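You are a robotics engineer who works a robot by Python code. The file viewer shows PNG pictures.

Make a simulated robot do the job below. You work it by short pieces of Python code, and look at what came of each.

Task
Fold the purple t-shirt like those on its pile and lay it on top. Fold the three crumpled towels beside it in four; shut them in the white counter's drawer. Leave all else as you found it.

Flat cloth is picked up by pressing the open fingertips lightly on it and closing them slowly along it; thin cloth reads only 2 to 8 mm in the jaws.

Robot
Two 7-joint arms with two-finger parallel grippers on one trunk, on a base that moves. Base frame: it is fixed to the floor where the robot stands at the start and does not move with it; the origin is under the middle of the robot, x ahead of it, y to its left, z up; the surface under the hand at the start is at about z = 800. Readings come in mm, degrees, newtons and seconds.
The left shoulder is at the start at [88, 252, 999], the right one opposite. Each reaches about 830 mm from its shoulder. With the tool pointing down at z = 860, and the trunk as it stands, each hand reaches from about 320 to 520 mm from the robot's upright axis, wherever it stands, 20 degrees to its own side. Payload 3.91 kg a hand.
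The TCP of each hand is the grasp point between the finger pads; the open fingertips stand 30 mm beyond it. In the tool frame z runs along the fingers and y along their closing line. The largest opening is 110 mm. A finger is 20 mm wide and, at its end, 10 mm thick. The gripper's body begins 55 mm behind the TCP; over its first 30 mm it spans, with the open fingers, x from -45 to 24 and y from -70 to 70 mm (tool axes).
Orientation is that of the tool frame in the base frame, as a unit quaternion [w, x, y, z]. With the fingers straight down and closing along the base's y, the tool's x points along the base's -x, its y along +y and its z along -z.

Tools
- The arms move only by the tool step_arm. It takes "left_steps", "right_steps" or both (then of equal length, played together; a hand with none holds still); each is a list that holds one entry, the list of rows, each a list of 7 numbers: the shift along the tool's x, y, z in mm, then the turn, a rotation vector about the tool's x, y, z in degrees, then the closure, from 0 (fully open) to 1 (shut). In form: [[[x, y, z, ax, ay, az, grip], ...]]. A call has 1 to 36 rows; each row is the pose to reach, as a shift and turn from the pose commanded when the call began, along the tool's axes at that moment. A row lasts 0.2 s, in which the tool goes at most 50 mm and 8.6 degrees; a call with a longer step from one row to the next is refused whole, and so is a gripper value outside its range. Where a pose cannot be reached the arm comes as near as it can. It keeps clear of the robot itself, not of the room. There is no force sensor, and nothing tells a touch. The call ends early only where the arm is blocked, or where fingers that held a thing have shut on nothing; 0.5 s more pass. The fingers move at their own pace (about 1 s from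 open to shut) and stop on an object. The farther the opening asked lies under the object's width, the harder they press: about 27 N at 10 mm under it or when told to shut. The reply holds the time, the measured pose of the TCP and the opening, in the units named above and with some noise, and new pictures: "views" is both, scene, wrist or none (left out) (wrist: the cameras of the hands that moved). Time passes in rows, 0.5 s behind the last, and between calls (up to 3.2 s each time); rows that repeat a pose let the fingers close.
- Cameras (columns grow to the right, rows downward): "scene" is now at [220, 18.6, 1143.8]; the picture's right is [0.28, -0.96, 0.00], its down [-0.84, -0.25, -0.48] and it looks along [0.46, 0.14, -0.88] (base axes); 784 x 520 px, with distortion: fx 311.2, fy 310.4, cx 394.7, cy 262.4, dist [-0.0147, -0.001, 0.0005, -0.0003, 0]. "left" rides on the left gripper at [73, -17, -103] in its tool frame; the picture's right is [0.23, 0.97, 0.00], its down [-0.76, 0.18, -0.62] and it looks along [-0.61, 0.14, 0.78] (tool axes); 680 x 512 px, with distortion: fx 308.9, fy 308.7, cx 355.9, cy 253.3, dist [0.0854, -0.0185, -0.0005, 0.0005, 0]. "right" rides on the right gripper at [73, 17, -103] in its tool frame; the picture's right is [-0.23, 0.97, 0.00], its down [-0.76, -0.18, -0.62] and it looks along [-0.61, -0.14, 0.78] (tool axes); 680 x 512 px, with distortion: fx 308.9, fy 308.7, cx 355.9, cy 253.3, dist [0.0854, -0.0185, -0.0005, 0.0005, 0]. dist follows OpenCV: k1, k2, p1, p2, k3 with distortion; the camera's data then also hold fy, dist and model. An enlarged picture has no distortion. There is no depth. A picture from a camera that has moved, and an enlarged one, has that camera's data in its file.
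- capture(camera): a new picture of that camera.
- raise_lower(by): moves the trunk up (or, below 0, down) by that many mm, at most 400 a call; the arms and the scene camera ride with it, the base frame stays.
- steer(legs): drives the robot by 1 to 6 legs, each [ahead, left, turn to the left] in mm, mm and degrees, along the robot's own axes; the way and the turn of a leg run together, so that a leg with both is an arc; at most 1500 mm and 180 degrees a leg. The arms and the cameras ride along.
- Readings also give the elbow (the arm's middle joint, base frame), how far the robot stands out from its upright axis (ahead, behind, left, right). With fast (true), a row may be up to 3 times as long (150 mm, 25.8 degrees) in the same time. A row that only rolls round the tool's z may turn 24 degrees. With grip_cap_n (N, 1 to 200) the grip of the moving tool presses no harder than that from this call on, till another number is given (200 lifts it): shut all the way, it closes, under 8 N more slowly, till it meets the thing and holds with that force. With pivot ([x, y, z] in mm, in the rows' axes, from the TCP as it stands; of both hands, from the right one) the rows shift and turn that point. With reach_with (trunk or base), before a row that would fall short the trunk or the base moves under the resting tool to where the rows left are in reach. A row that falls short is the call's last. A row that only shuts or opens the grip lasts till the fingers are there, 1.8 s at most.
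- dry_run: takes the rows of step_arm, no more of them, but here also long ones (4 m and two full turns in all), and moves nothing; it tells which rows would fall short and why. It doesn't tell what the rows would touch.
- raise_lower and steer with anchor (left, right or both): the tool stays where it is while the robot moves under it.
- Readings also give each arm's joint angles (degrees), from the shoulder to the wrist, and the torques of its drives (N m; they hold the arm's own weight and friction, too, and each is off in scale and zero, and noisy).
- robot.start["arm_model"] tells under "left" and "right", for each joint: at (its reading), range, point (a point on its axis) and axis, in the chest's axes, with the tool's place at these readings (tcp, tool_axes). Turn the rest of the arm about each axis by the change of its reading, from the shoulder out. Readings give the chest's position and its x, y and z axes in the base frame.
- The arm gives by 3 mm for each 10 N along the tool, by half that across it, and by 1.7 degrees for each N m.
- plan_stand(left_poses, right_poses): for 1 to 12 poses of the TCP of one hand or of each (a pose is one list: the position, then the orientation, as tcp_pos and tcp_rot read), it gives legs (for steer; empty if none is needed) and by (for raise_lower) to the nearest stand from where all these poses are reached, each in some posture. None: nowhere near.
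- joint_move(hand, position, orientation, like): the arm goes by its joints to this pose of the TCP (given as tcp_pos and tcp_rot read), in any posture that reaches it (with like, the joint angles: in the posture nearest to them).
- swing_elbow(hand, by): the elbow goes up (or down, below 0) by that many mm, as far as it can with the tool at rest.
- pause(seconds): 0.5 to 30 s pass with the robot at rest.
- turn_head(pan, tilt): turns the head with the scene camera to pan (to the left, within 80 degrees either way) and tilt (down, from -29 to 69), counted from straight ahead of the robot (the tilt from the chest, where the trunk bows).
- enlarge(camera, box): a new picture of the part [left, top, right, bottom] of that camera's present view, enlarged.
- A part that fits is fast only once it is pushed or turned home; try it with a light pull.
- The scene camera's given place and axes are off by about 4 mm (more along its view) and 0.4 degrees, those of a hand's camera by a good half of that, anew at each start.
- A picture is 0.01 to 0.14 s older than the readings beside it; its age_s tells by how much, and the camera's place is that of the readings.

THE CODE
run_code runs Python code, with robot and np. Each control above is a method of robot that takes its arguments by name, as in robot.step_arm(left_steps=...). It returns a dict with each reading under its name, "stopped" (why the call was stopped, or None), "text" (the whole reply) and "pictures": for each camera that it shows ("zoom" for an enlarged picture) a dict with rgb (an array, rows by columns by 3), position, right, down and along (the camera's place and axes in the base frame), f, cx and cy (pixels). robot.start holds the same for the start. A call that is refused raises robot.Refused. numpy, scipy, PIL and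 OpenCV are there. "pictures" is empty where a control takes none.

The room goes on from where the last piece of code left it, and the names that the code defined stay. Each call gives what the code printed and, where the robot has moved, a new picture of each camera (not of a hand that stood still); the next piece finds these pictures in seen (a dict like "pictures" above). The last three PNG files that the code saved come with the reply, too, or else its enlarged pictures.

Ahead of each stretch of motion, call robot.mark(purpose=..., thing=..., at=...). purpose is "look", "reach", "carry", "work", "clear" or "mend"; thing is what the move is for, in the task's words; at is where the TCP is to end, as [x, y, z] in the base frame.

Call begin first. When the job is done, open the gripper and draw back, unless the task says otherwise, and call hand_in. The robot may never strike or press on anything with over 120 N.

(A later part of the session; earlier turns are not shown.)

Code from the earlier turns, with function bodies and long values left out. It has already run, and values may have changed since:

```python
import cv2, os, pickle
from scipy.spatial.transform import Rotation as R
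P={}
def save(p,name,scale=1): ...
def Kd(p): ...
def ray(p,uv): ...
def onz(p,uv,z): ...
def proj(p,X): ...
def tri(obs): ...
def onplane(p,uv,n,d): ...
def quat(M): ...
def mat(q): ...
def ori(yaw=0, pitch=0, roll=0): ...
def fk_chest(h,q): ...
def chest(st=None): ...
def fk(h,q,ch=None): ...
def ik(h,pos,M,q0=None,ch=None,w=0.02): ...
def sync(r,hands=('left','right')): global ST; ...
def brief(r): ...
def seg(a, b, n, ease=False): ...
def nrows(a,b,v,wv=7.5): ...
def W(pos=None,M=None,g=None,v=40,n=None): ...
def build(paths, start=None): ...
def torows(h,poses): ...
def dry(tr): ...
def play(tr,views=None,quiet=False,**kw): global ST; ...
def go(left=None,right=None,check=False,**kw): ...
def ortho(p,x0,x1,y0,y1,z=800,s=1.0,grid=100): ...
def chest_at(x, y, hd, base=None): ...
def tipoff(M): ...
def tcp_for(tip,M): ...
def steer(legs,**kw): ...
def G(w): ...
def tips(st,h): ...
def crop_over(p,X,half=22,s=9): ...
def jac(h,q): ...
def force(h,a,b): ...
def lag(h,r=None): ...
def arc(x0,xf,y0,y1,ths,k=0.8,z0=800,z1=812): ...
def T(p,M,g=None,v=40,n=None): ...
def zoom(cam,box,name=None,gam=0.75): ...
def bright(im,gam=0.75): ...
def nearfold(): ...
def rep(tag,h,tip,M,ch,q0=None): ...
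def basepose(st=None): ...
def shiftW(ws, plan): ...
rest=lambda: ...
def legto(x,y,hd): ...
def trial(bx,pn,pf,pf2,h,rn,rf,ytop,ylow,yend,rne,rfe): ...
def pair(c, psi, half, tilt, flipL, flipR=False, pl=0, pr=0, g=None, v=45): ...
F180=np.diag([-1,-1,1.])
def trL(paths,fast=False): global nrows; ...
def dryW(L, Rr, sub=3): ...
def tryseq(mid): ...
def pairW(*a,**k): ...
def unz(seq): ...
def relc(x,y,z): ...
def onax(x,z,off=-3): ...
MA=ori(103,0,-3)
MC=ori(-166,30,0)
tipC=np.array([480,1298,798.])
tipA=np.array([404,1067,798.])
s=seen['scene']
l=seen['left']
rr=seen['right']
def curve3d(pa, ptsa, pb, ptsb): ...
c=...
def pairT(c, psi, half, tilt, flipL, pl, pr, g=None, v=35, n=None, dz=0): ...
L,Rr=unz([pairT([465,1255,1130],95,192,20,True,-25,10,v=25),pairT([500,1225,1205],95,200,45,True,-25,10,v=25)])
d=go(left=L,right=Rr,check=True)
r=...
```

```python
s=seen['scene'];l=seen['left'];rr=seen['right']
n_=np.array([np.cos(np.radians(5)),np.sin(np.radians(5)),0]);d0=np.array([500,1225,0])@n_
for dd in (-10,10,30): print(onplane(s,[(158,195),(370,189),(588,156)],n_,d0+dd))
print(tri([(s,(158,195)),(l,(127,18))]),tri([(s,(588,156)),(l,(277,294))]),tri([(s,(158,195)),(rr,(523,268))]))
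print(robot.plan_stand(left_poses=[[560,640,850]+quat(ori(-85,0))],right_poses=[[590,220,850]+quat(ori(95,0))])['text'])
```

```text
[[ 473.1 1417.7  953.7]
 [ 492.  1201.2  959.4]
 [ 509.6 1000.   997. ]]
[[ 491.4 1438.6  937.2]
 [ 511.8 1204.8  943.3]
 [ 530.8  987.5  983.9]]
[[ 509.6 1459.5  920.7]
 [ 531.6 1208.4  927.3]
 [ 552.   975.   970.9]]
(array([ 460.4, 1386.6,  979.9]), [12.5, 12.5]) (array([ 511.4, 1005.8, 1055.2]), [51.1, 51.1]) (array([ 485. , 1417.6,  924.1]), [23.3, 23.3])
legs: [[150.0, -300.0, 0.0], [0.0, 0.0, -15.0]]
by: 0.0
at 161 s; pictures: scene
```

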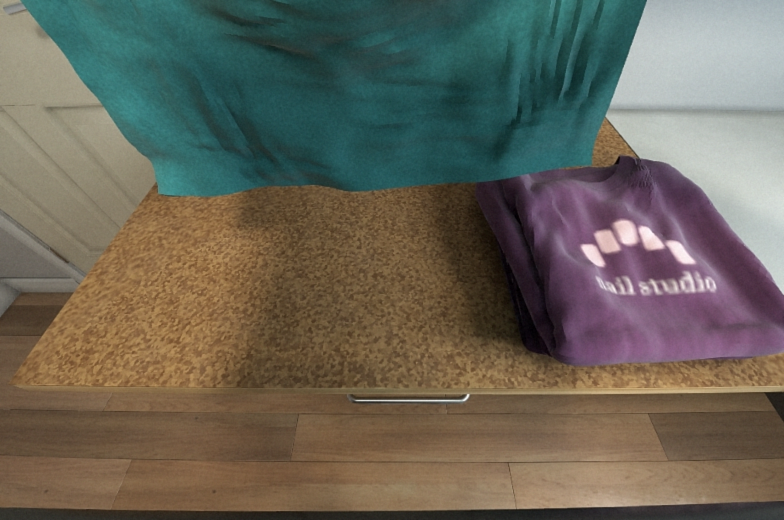

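```python
robot.mark(purpose='carry',thing='teal towel to the white counter',at=[380,430,1200])
r=steer([legto(-100,338,4.4)]);P['s24']=r['pictures']['scene']
s=P['s24']
print(tri([(P['s0'],(286,321)),(P['s11'],(452,422))]),tri([(P['s0'],(397,344)),(P['s11'],(572,414))]))
```

```text
t 168.4 stopped: None base [-100.0, 338.2, 4.2] chest [-29.7, 343.5, 1015.4]
  left [349.6, 635.4, 1222.6] w 2.4 q [153.6, 57.6, -58.1, 104.5, 103.1, -91.3, -43.3] el [113.0, 875.9, 1112.1] tq [10.8, -3.86, 5.94, -2.96, -0.45, 0.92, -0.03]
  right [383.1, 219.5, 1224.8] w 4.2 q [161.2, 38.5, -65.3, 104.8, 91.9, -100.9, -24.7] el [239.2, -73.9, 1175.9] tq [14.22, -0.83, 5.84, -5.0, -0.9, -0.23, -0.03]
(array([309.3, 203.7, 722.3]), [0.1, 0.1]) (array([322.3,  45.7, 717.4]), [1.1, 1.1])
at 168 s; pictures: scene, right, left
```

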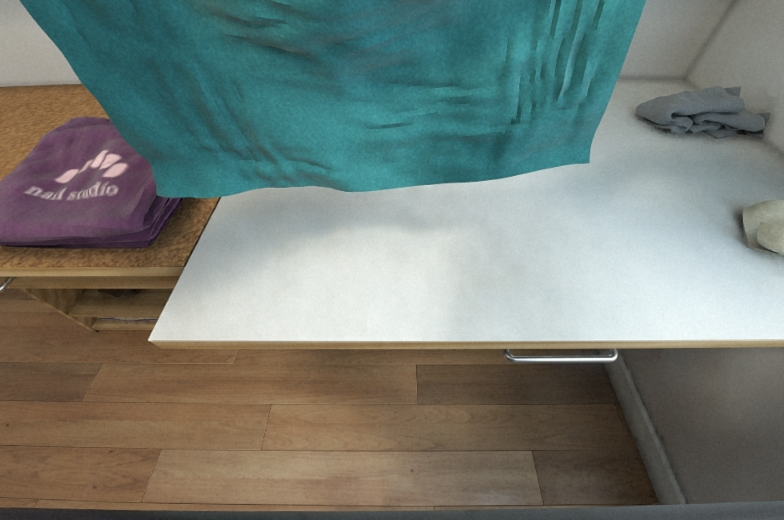

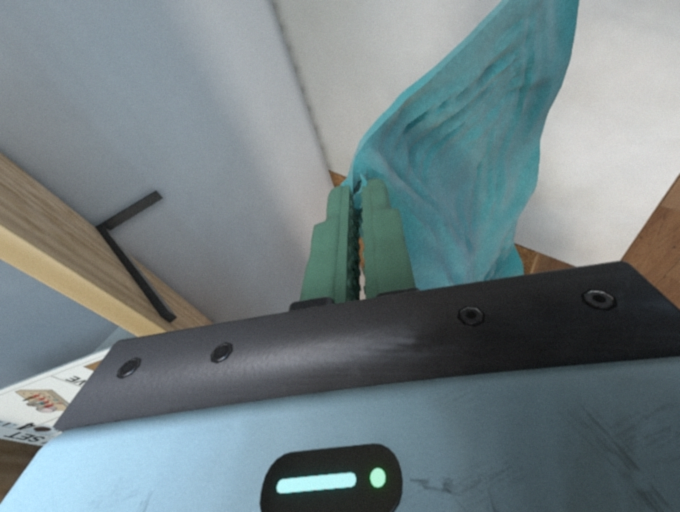

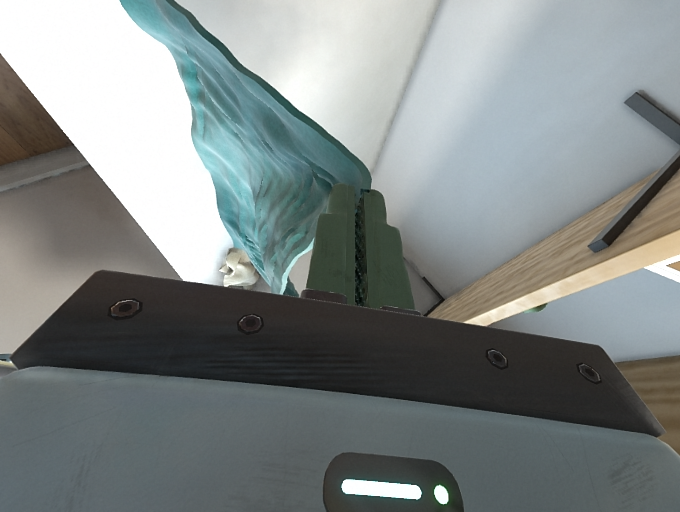

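```python
PS=94.4
def cl(x,z,y0=432): return [x,y0+(x-350)*np.tan(np.radians(4.4)),z]
robot.mark(purpose='work',thing='teal towel, lay flat and fold in half',at=[330,430,840])
L,Rr=unz([pairT(cl(320,1110),PS,203,12,True,-25,10,v=35),pairT(cl(312,1080),PS,205,6,True,-25,10,v=25),pairT(cl(365,1045),PS,205,4,True,-25,10,v=22),pairT(cl(470,960),PS,205,2,True,-25,10,v=28),pairT(cl(535,885),PS,205,0,True,-25,10,v=28)])
d=go(left=L,right=Rr,check=True)
if 'every row' in d['text']:
    r=go(left=L,right=Rr,views='both');P['s25']=r['pictures']['scene']
    save(bright(ortho(P['s25'],250,650,150,720,804,2,20),1),'a')
```

```text
19 rows; dry: every row is in reach
t 172.7 stopped: None base [-100.0, 338.0, 4.2] chest [-30.3, 343.2, 1018.0]
  left [518.0, 662.4, 910.2] w 2.4 q [125.7, 41.2, -75.7, 66.0, 106.8, -92.2, -62.8] el [218.8, 814.1, 1015.0] tq [19.56, 0.12, 8.21, 0.08, 0.21, 0.24, 0.0]
  right [550.5, 237.2, 912.0] w 4.2 q [129.6, 25.1, -80.0, 67.4, 96.5, -95.5, -46.1] el [327.0, 3.9, 1034.1] tq [22.99, 1.81, 8.04, -0.93, -0.19, -0.4, 0.01]
at 173 s; pictures: scene, right, left, a.png
```

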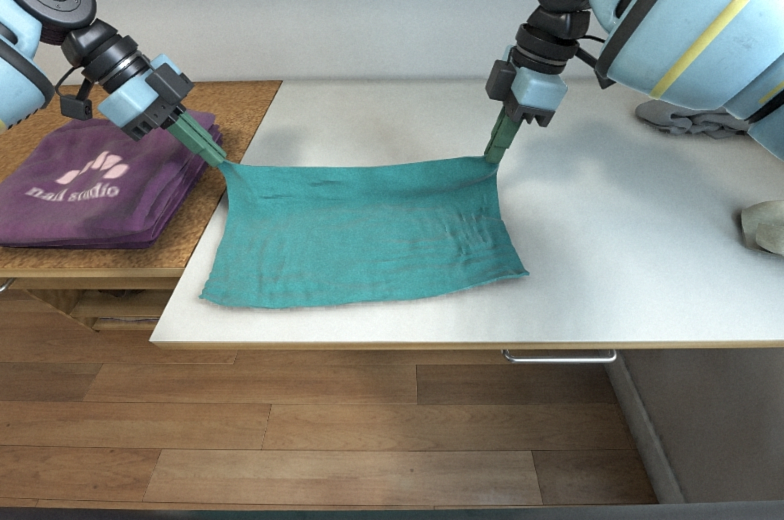

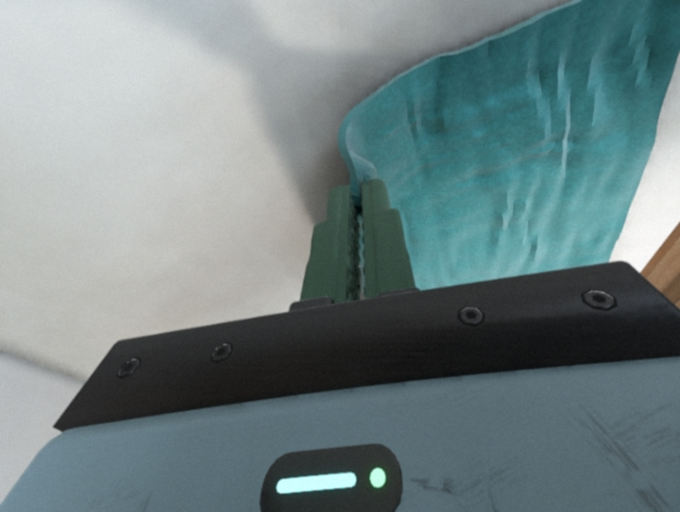

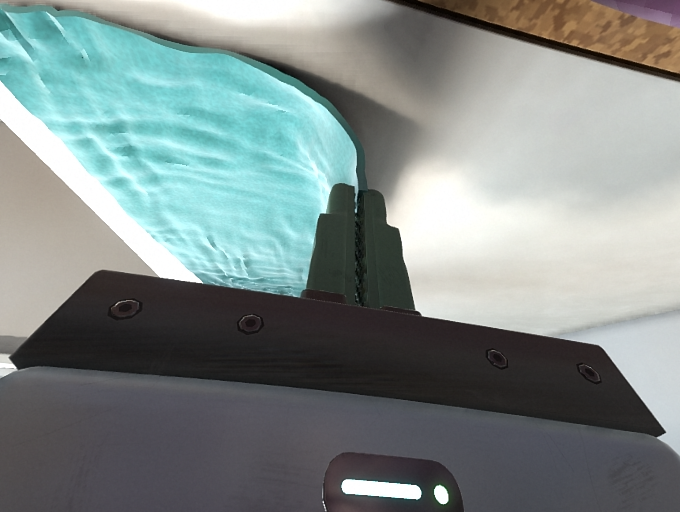

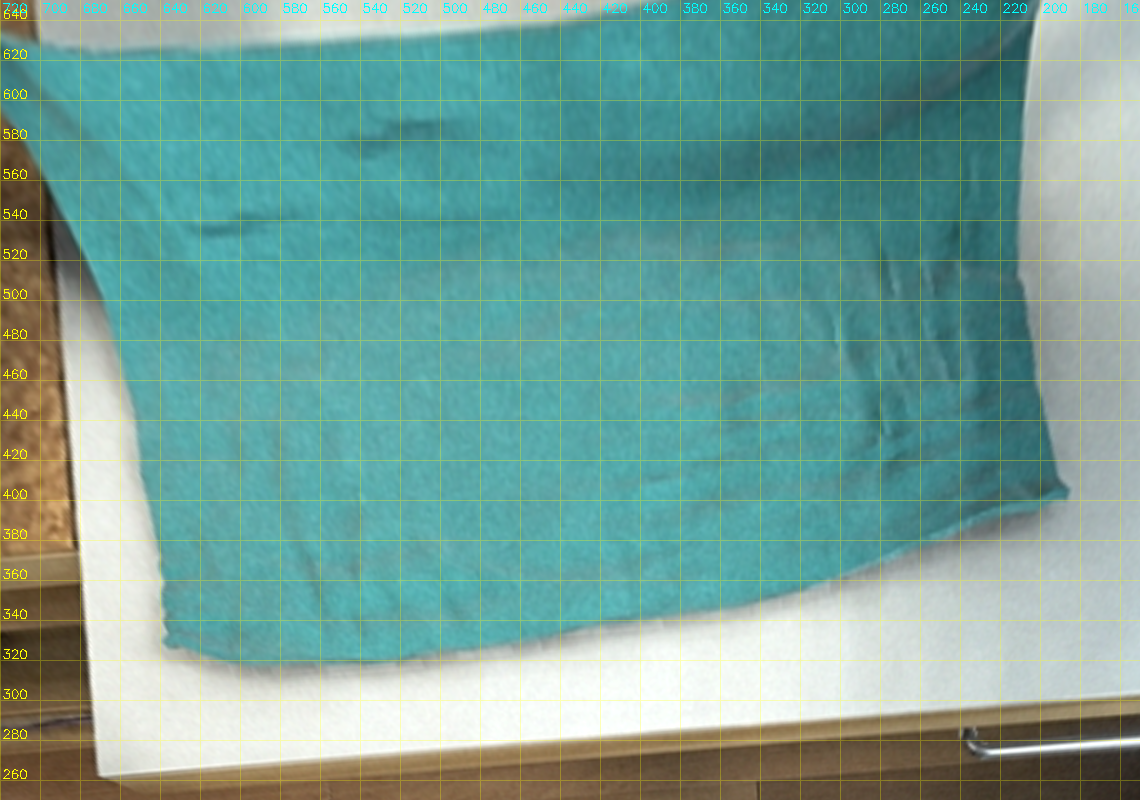

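```python
def handM(psi,tilt,lean,flip):
    u=np.array([np.cos(np.radians(psi)),np.sin(np.radians(psi)),0]);M=R.from_rotvec(-u*np.radians(tilt)).as_matrix()@ori(psi,lean)
    return M@F180 if flip else M
def TT(tip,M,g=None,v=35,n=None): return W(np.array(tip,float)-28*M[:,2],M,g,v,n)
Lp=[([478,633,915],8),([425,632,920],18),([372,630,893],30),([340,629,852],38),([328,628,820],42)]
Rp=[([515,226,912],8),([470,224,915],18),([425,222,890],30),([396,220,850],38),([385,219,820],42)]
L=[TT(p,handM(96,t,-25,True),v=24) for p,t in Lp];Rr=[TT(p,handM(96,t,10,False),v=24) for p,t in Rp]
d=go(left=L,right=Rr,check=True)
if 'every row' in d['text']:
    r=go(left=L,right=Rr,views='both')
    save(bright(ortho(r['pictures']['scene'],250,650,150,720,808,2,20),1),'a')
```

```text
14 rows; dry: left hand would fall short: row 14 (row 14: joint 4 at its end (1 is at the shoulder); short by 14.0 mm and 2.0 degrees; the last pose is in reach with the trunk moved by 50.0 mm; with reach_with the robot looks for a place from which the rows are in reach)
right hand would fall short: row 14 (row 14: joint 4 at its end (1 is at the shoulder); short by 9.0 mm and 1.0 degrees; the last pose is in reach with the trunk moved by 50.0 mm; with reach_with the robot looks for a place from which the rows are in reach)
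at 174 s; pictures: scene
```

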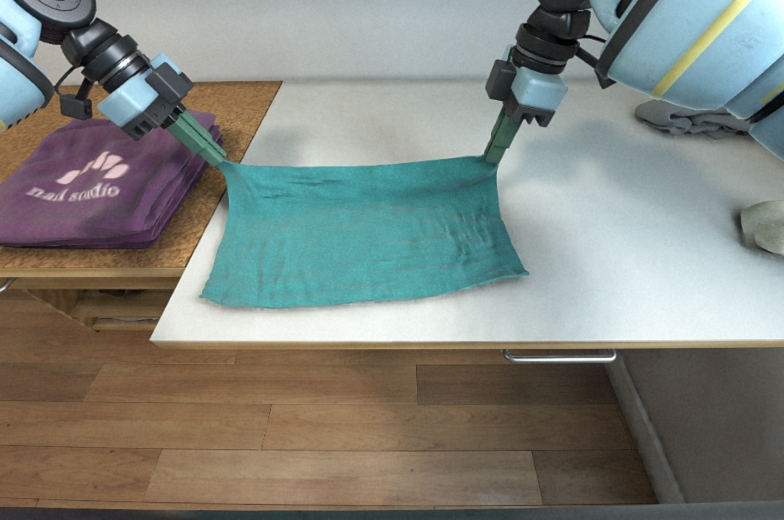

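```python
Lp=[([478,633,915],8),([425,632,920],16),([372,630,893],26),([340,629,852],31),([328,628,820],33)]
Rp=[([515,226,912],8),([470,224,915],16),([425,222,890],26),([396,220,850],32),([385,219,820],35)]
L=[TT(p,handM(96,t,-25,True),v=24) for p,t in Lp];Rr=[TT(p,handM(96,t,10,False),v=24) for p,t in Rp]
d=go(left=L,right=Rr,check=True)
if 'every row' in d['text']:
    r=go(left=L,right=Rr,views='both')
    save(bright(ortho(r['pictures']['scene'],250,650,150,720,808,2,20),1),'a')
```

```text
14 rows; dry: every row is in reach
t 177.4 stopped: None base [-100.0, 338.0, 4.2] chest [-29.5, 343.2, 1014.4]
  left [313.6, 638.3, 841.3] w 2.4 q [108.7, 85.4, -76.6, 141.2, 72.4, -50.3, -35.3] el [-4.9, 928.3, 993.0] tq [7.02, 3.97, 7.62, -0.15, -0.24, 0.77, -0.07]
  right [368.8, 212.5, 843.0] w 4.2 q [121.2, 54.0, -86.8, 141.3, 54.1, -79.0, -4.4] el [245.9, -140.1, 988.0] tq [14.79, 1.67, 7.57, -1.46, -0.71, -0.36, -0.06]
at 177 s; pictures: scene, right, left, a.png
```

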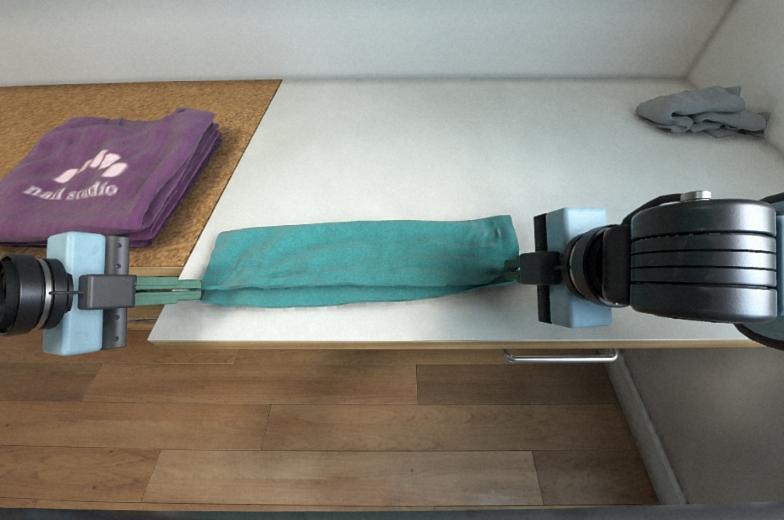

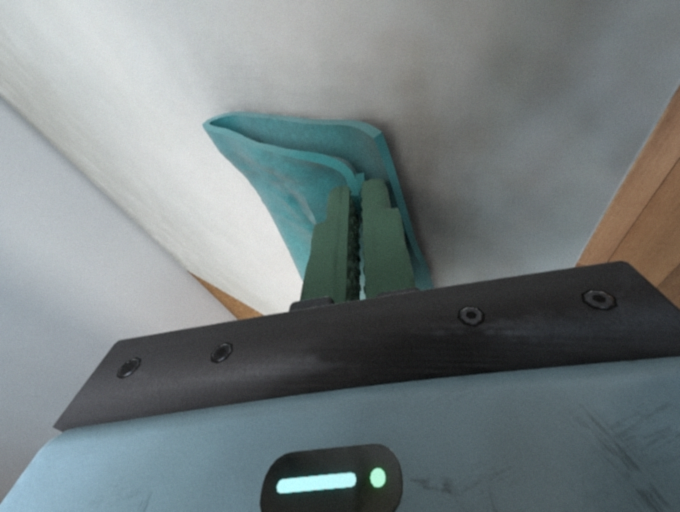

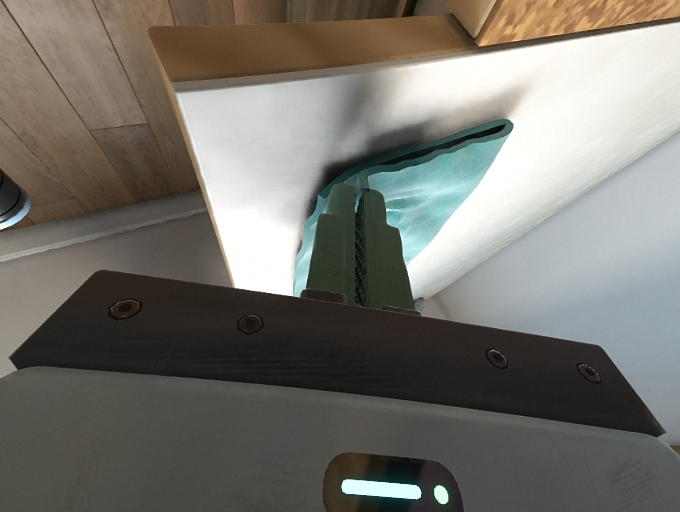

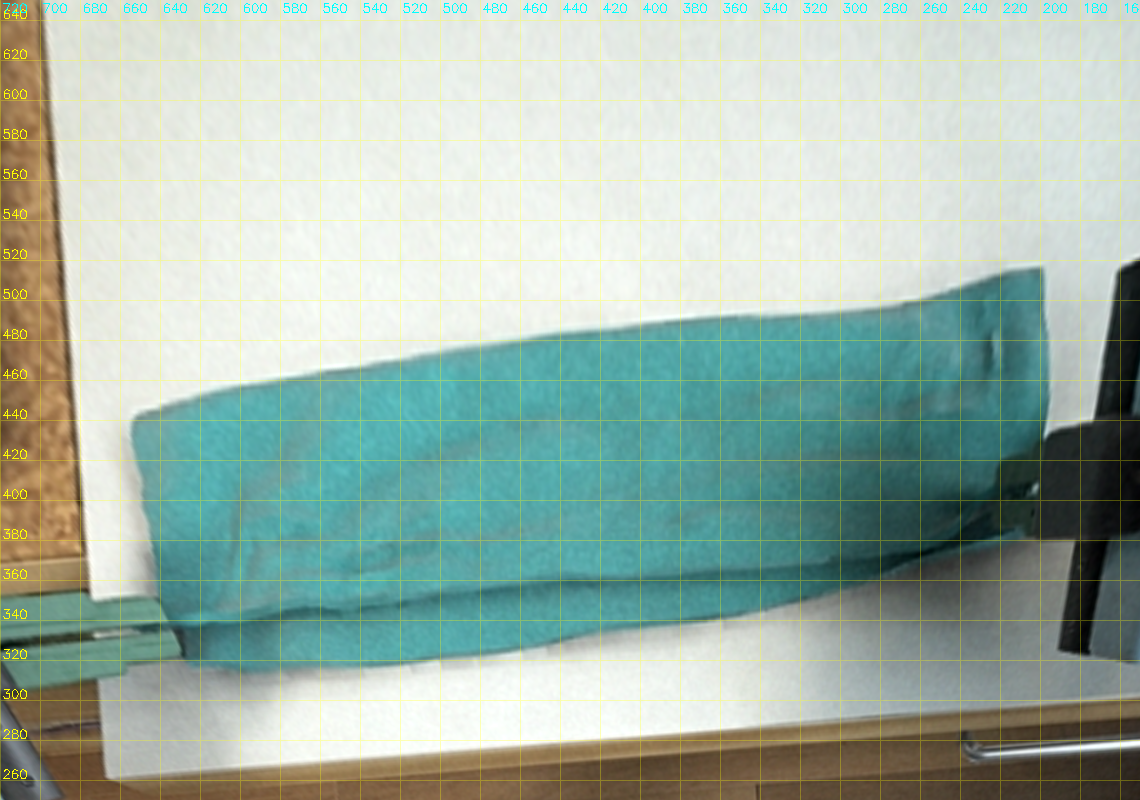

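```python
L=[TT([316,627,816],handM(96,27,-25,True),v=8)];Rr=[TT([373,218,817],handM(96,33,10,False),v=8)]
L+=[TT([312,627,817],handM(96,25,-25,True),G(20),n=3),TT([296,634,835],handM(96,15,-22,True),v=20),TT([330,620,890],handM(80,5,-12,True),G(40),v=40)]
Rr+=[TT([368,218,818],handM(96,30,10,False),G(20),n=3),TT([348,212,835],handM(96,20,10,False),v=20),TT([370,130,900],handM(96,10,5,False),G(40),v=40)]
MS=ori(-172,-8)
L2=[T([400,430,885],ori(-140,0),v=45),T([452,213,860],MS,G(44),v=45)];R2=[TT([385,20,930],handM(70,10,5,False)),TT([400,-40,940],handM(45,10,0,False))]
d=go(left=L+L2+[T([452,213,798],MS)],right=Rr+R2+[W()],check=True)
```

```text
24 rows; dry: left hand would fall short: row 21, 22, 23, 24 (row 21: the arm would meet the robot's body; short by 5.0 mm and 1.0 degrees; no clear posture reaches the last pose from here; it does with the base 0.0 mm ahead and -100.0 to the left; it does with the tool turned by [-9.0, -12.0, -1.0] degrees about the base axes; with reach_with the robot looks for a place from which the rows are in reach)
at 177 s; pictures: scene
```

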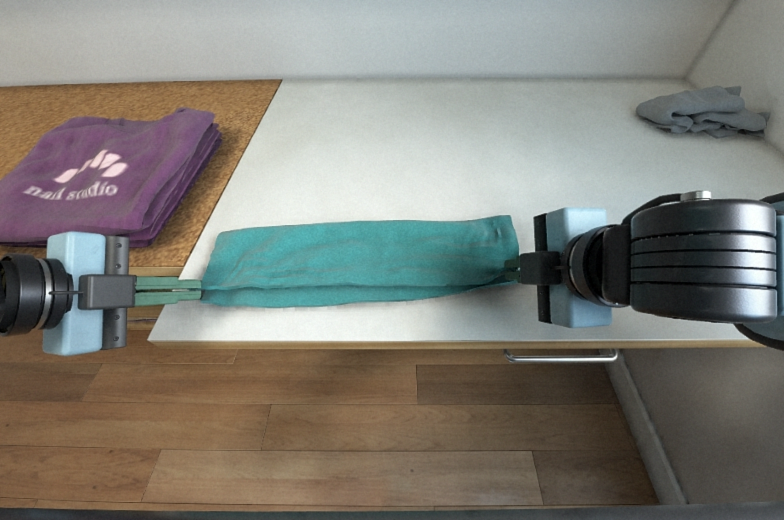

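```python
L2=[T([400,450,885],ori(-130,0),v=45),T([450,285,870],MS,G(44),v=45)];R2=[TT([385,60,930],handM(80,10,5,False)),TT([420,20,940],handM(60,10,0,False))]
tr=build({'left':L+L2,'right':Rr+R2});d=dry(tr)
if 'every row' in d['text']:
    r=play(tr)
    robot.mark(purpose='reach',thing='teal towel, right end',at=[452,213,830])
    r=steer([[0,-70,0]]);P['s26']=r['pictures']['scene'];P['l26']=robot.capture(camera='left')['pictures']['left']
    save(bright(ortho(P['s26'],250,650,150,720,808,2,20),1),'a');save(bright(ortho(P['l26'],320,560,150,350,808,3.5,20),1),'b')
```

```text
21 rows; dry: every row is in reach
t 182.1 stopped: None base [-100.0, 338.0, 4.2] chest [-30.0, 343.0, 1016.8]
  left [456.8, 285.5, 901.5] w 43.1 q [132.6, -6.3, -84.4, 67.1, 86.7, -95.4, -103.6] el [294.9, 555.7, 1048.9] tq [18.64, 1.78, 8.05, -0.54, -0.37, 0.17, 0.04]
  right [414.9, 22.1, 966.7] w 40.0 q [138.2, 64.3, -79.0, 111.2, 93.6, -107.4, -8.9] el [193.9, -179.9, 1048.9] tq [14.98, -1.05, 8.24, -2.51, -0.36, -0.58, -0.03]
t 183.6 stopped: None base [-93.4, 272.4, 4.4] chest [-24.4, 274.6, 1017.0]
  left [462.1, 217.6, 901.9] w 43.1 q [132.6, -6.1, -84.4, 67.4, 86.7, -95.4, -103.4] el [301.0, 489.0, 1049.1] tq [18.5, 1.28, 7.92, -0.85, -0.2, 0.05, -0.02]
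  right [420.1, -46.6, 966.7] w 40.0 q [138.3, 64.3, -79.0, 111.3, 93.5, -107.4, -8.9] el [200.0, -247.9, 1049.0] tq [14.56, -0.58, 8.16, -2.64, -0.33, -0.52, -0.07]
at 184 s; pictures: scene, right, left, a.png, b.png
```

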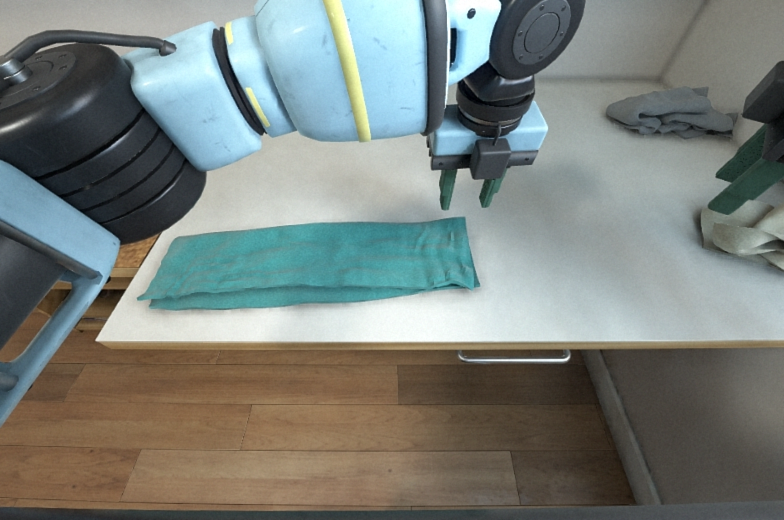

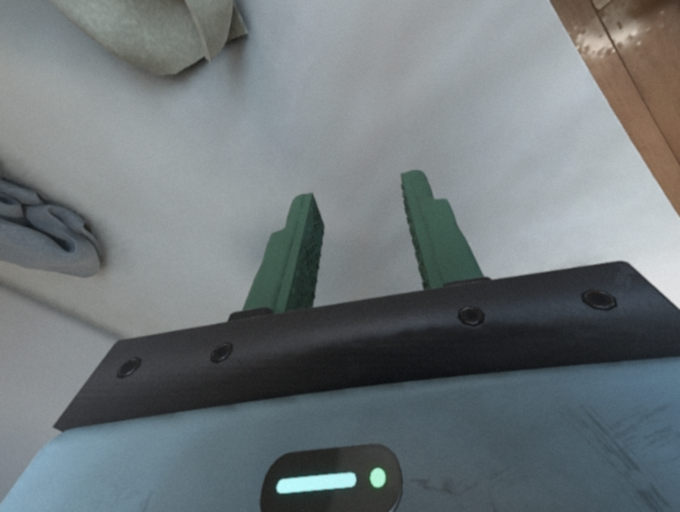

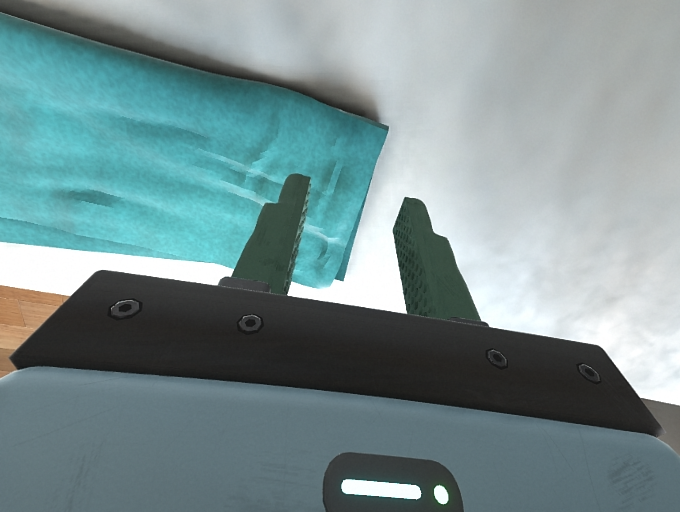

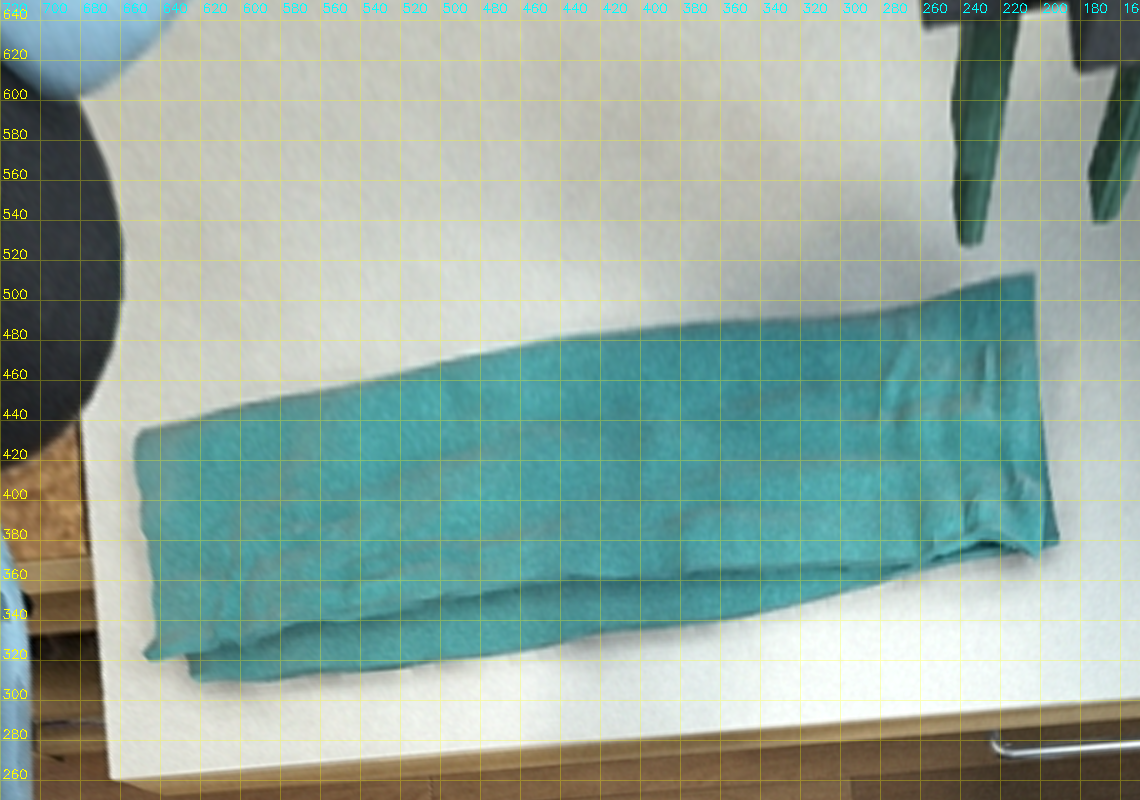

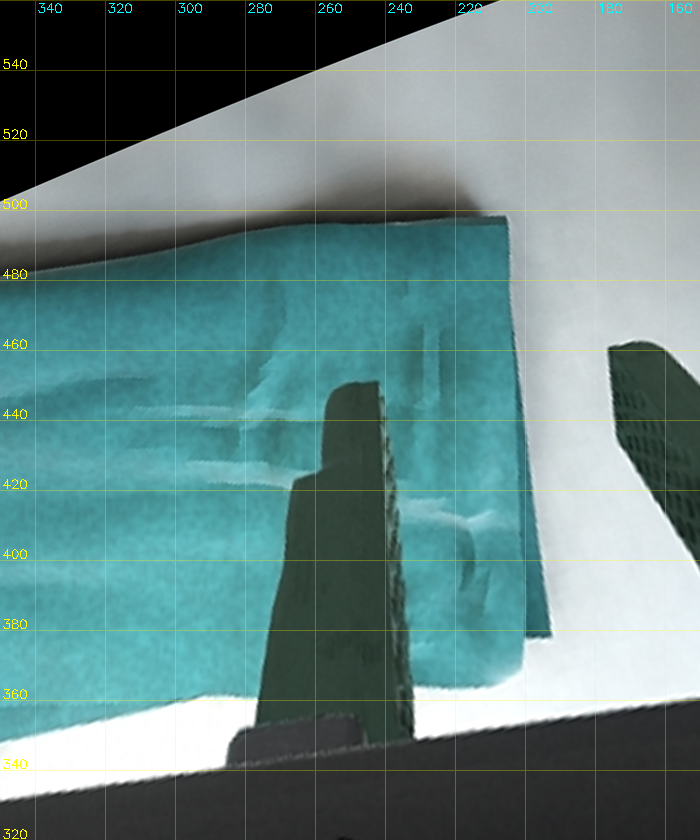

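```python
def foldM(hd,tilt,pitch=8,flip=True):
    # closing along the heading's y; tilt>0: fingers point to the left (+y)
    M=R.from_euler('z',hd,degrees=True).as_matrix()@R.from_euler('x',tilt,degrees=True).as_matrix()@ori(0,pitch)
    return M@F180 if flip else M
robot.mark(purpose='work',thing='teal towel, second fold',at=[372,635,845])
M1=foldM(6,4);
L=[TT([430,212,835],M1,G(45),v=30),TT([430,212,800.5],M1,v=15)]
d=go(left=L,check=True)
if 'every row' in d['text']:
    r=go(left=L,views='wrist');print(lag('left'),tips(r,'left')[:,:,2].min(1).round(1))
```

```text
5 rows; dry: every row is in reach
t 185.0 stopped: None base [-93.4, 272.1, 4.4] chest [-25.2, 274.7, 1017.3]
  left [426.4, 209.4, 832.0] w 43.2 q [126.7, -6.6, -89.1, 75.0, 82.4, -94.1, -97.9] el [302.9, 486.0, 1013.0] tq [13.91, -0.14, 5.64, -0.56, 0.22, 0.17, 0.0]
  right [419.4, -46.6, 967.4] w 40.0 q [138.3, 64.3, -79.0, 111.3, 93.5, -107.3, -8.9] el [200.0, -247.9, 1049.0] tq [13.98, -0.39, 8.0, -2.65, -0.36, -0.49, 0.02]
(array([ 0.1, -0.3,  3.8]), array([ 0.2, -0.1, -0.2])) [802.5 798.7]
at 185 s; pictures: scene, left
```

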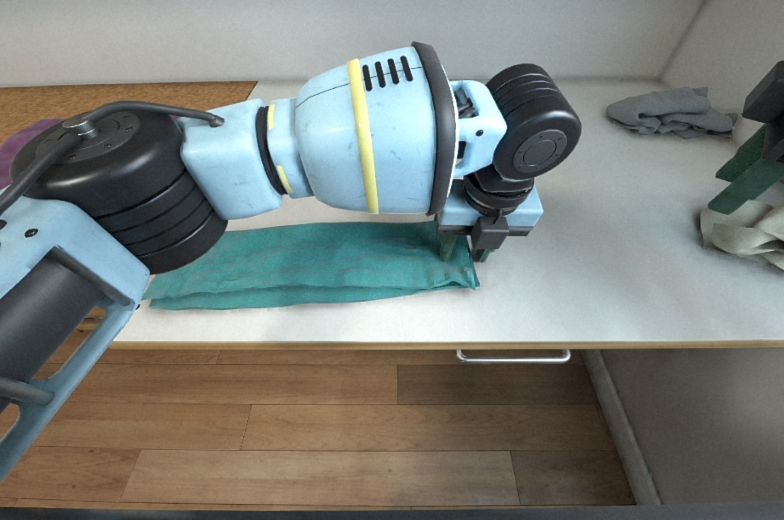

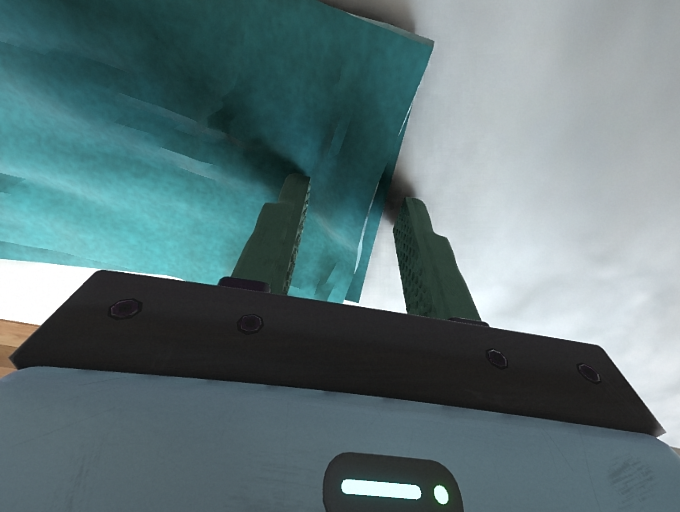

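```python
r=go(left=[TT([429,220,800.5],foldM(6,3),1.0,n=6),W(n=2)])
def arcpts(p0,p1,h,n=12,z1=None):
    p0=np.array(p0,float);p1=np.array(p1,float);out=[]
    for i in range(1,n+1):
        a=np.pi*i/n;s=0.5*(0.5-0.5*np.cos(a))+0.5*i/n
        p=p0+(p1-p0)*s;p[2]+=h*np.sin(a)**1.0;out.append((p,i/n))
    return out
L=[TT(p,foldM(6+2*s,3-40*s),v=42) for p,s in arcpts([429,220,800.5],[372,620,822],150,14)]
d=go(left=L,check=True)
if 'every row' in d['text'] and r['left_width']>3:
    r=go(left=L,views='both')
    save(bright(ortho(r['pictures']['scene'],250,600,350,720,812,2.4,20),1),'a')
```

```text
t 186.6 stopped: None base [-93.4, 272.1, 4.4] chest [-25.4, 274.5, 1017.9]
  left [425.8, 217.1, 832.8] w 7.4 q [127.0, -4.5, -89.5, 77.6, 82.8, -92.8, -97.0] el [303.9, 497.1, 1016.1] tq [12.84, 0.37, 4.8, -0.65, 0.26, -0.32, -0.05]
  right [419.3, -46.8, 967.2] w 40.0 q [138.1, 64.4, -79.1, 111.3, 93.5, -107.2, -8.9] el [200.0, -247.9, 1049.0] tq [14.08, -0.12, 8.01, -2.21, -0.37, -0.51, -0.02]
14 rows; dry: every row is in reach
t 189.9 stopped: None base [-93.4, 272.1, 4.4] chest [-24.8, 274.3, 1018.5]
  left [366.3, 635.5, 844.3] w 7.2 q [99.4, 78.2, -62.7, 110.5, 112.6, -66.2, -147.9] el [36.0, 854.0, 978.0] tq [10.16, 5.71, 8.84, -0.11, 0.3, 0.38, -0.07]
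  right [419.9, -46.9, 966.9] w 40.0 q [138.0, 64.4, -79.1, 111.4, 93.4, -107.1, -8.9] el [198.9, -249.0, 1050.1] tq [14.82, -1.22, 7.94, -2.6, -0.42, -0.53, -0.06]
at 190 s; pictures: scene, left, a.png
```

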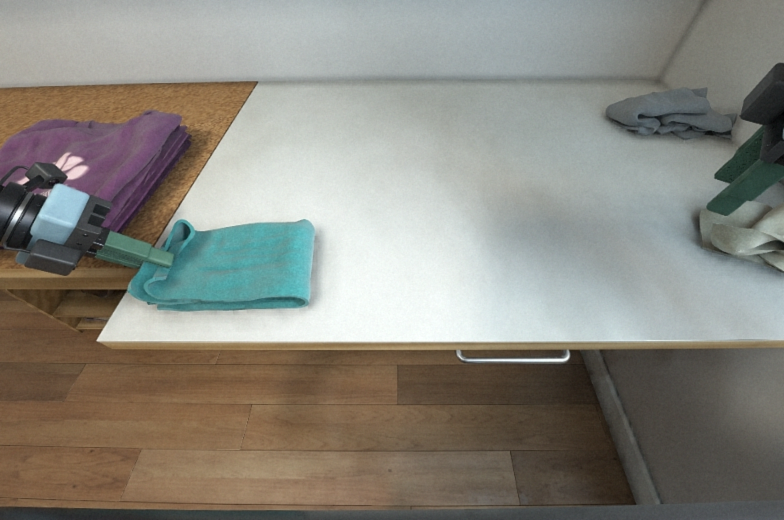

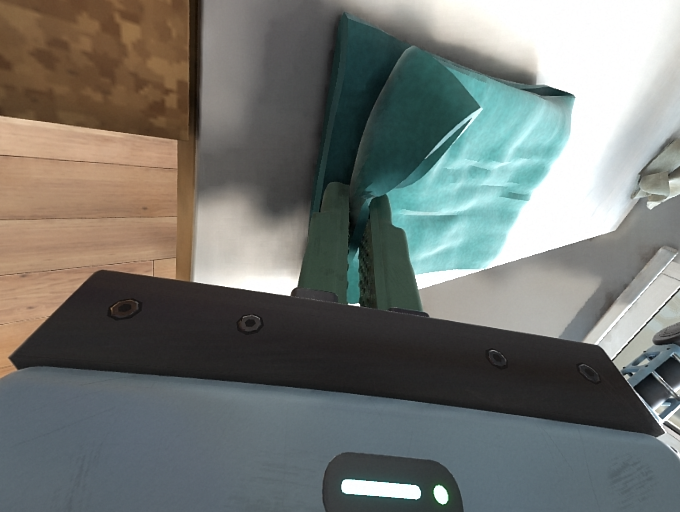

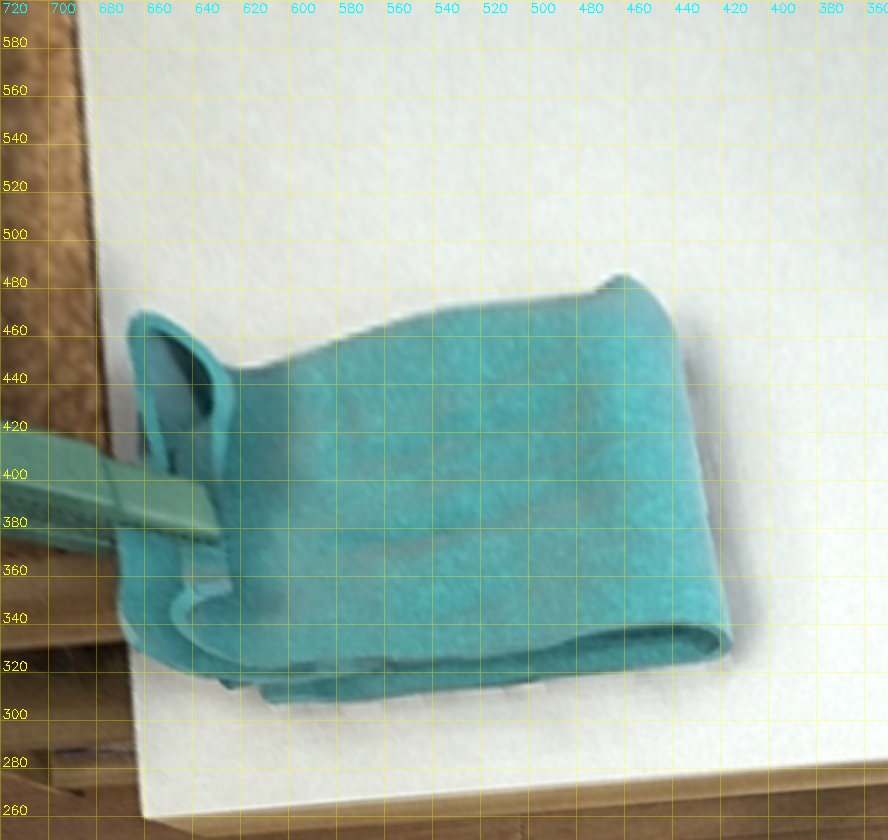

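```python
robot.mark(purpose='clear',thing='teal towel',at=[420,620,930])
L=[TT([372,623,824],foldM(8,-35),G(18),n=3),TT([367,668,824],foldM(8,-28),v=15),TT([380,672,870],foldM(8,-15),G(40),v=30),TT([450,590,930],foldM(20,0),v=45)]
d=go(left=L,check=True)
if 'every row' in d['text']:
    r=go(left=L,views='both');P['s27']=r['pictures']['scene']
    save(bright(ortho(r['pictures']['scene'],250,600,350,720,812,2.4,20),1),'a');zoom('scene',[115,190,335,336],'b')
```

```text
11 rows; dry: every row is in reach
t 192.5 stopped: None base [-93.3, 272.0, 4.4] chest [-24.8, 274.4, 1021.9]
  left [446.8, 588.3, 961.3] w 40.1 q [131.0, 46.3, -74.1, 95.7, 88.5, -106.3, -116.0] el [201.0, 767.1, 1043.9] tq [14.94, 0.07, 7.67, -0.5, -0.22, 0.06, -0.01]
  right [420.6, -46.3, 969.5] w 40.0 q [137.8, 64.4, -79.2, 111.4, 93.3, -106.9, -8.9] el [199.0, -249.0, 1053.2] tq [12.96, 0.16, 6.9, -2.4, -0.32, -0.6, -0.07]
at 192 s; pictures: scene, left, a.png, b.png
```

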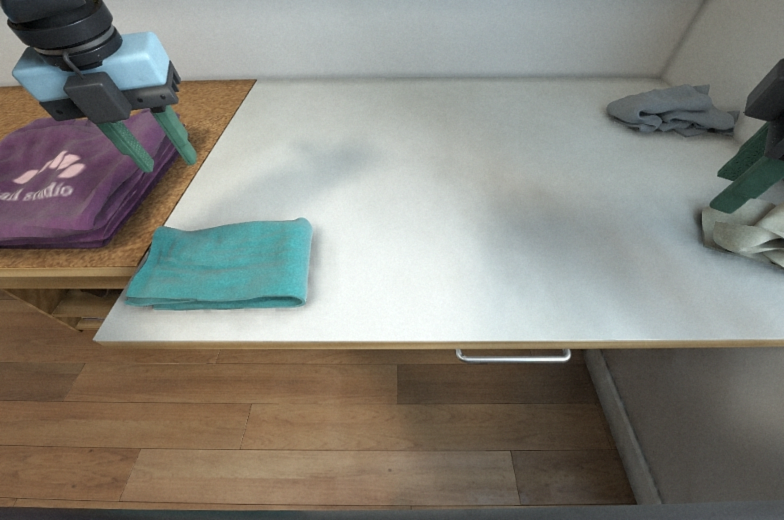

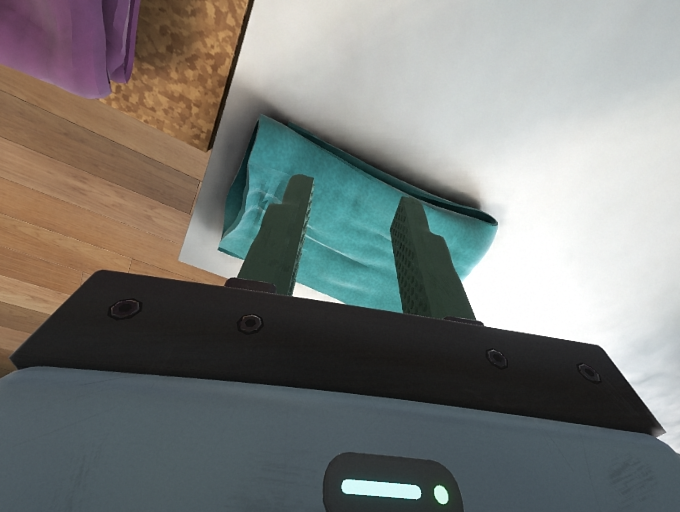

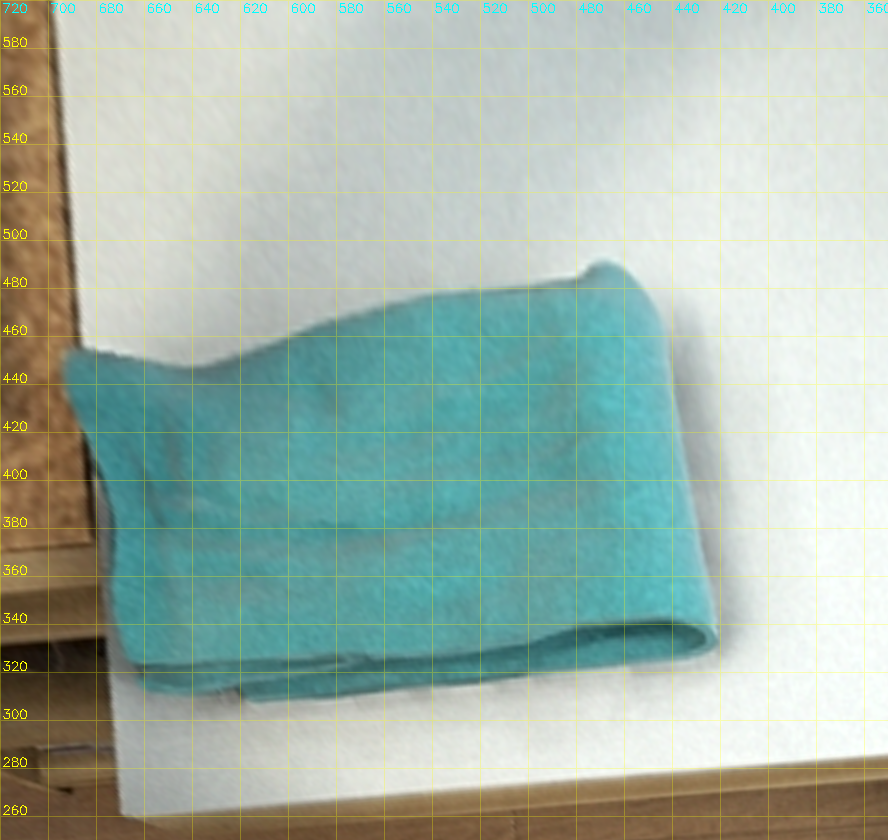

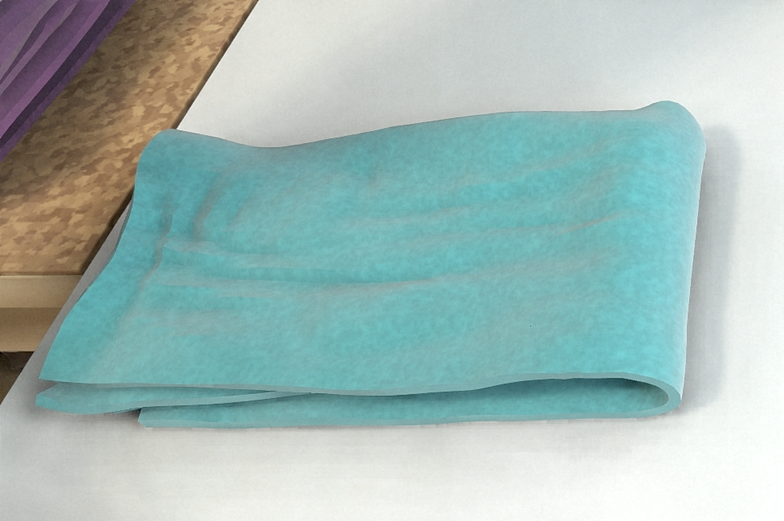

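```python
robot.mark(purpose='look',thing='beige towel',at=[420,-46,969])
r=robot.turn_head(pan=-35,tilt=42);ST=r;P['s28']=r['pictures']['scene']
P['r28']=robot.capture(camera='right')['pictures']['right']
uv,_=proj(P['s28'],[[520,-280,830]]);u,v=uv[0];print(uv)
P['z28']=zoom('scene',[u-90,v-60,u+90,v+60],'a');zoom('right',[40,0,290,120],'b')
save(bright(cv2.resize(P['r11']['rgb'][190:390,0:260],None,fx=5,fy=5,interpolation=cv2.INTER_CUBIC)),'c')
```

```text
[[509.73769916 199.08102983]]
at 194 s; pictures: scene, left, a.png, b.png, c.png
```

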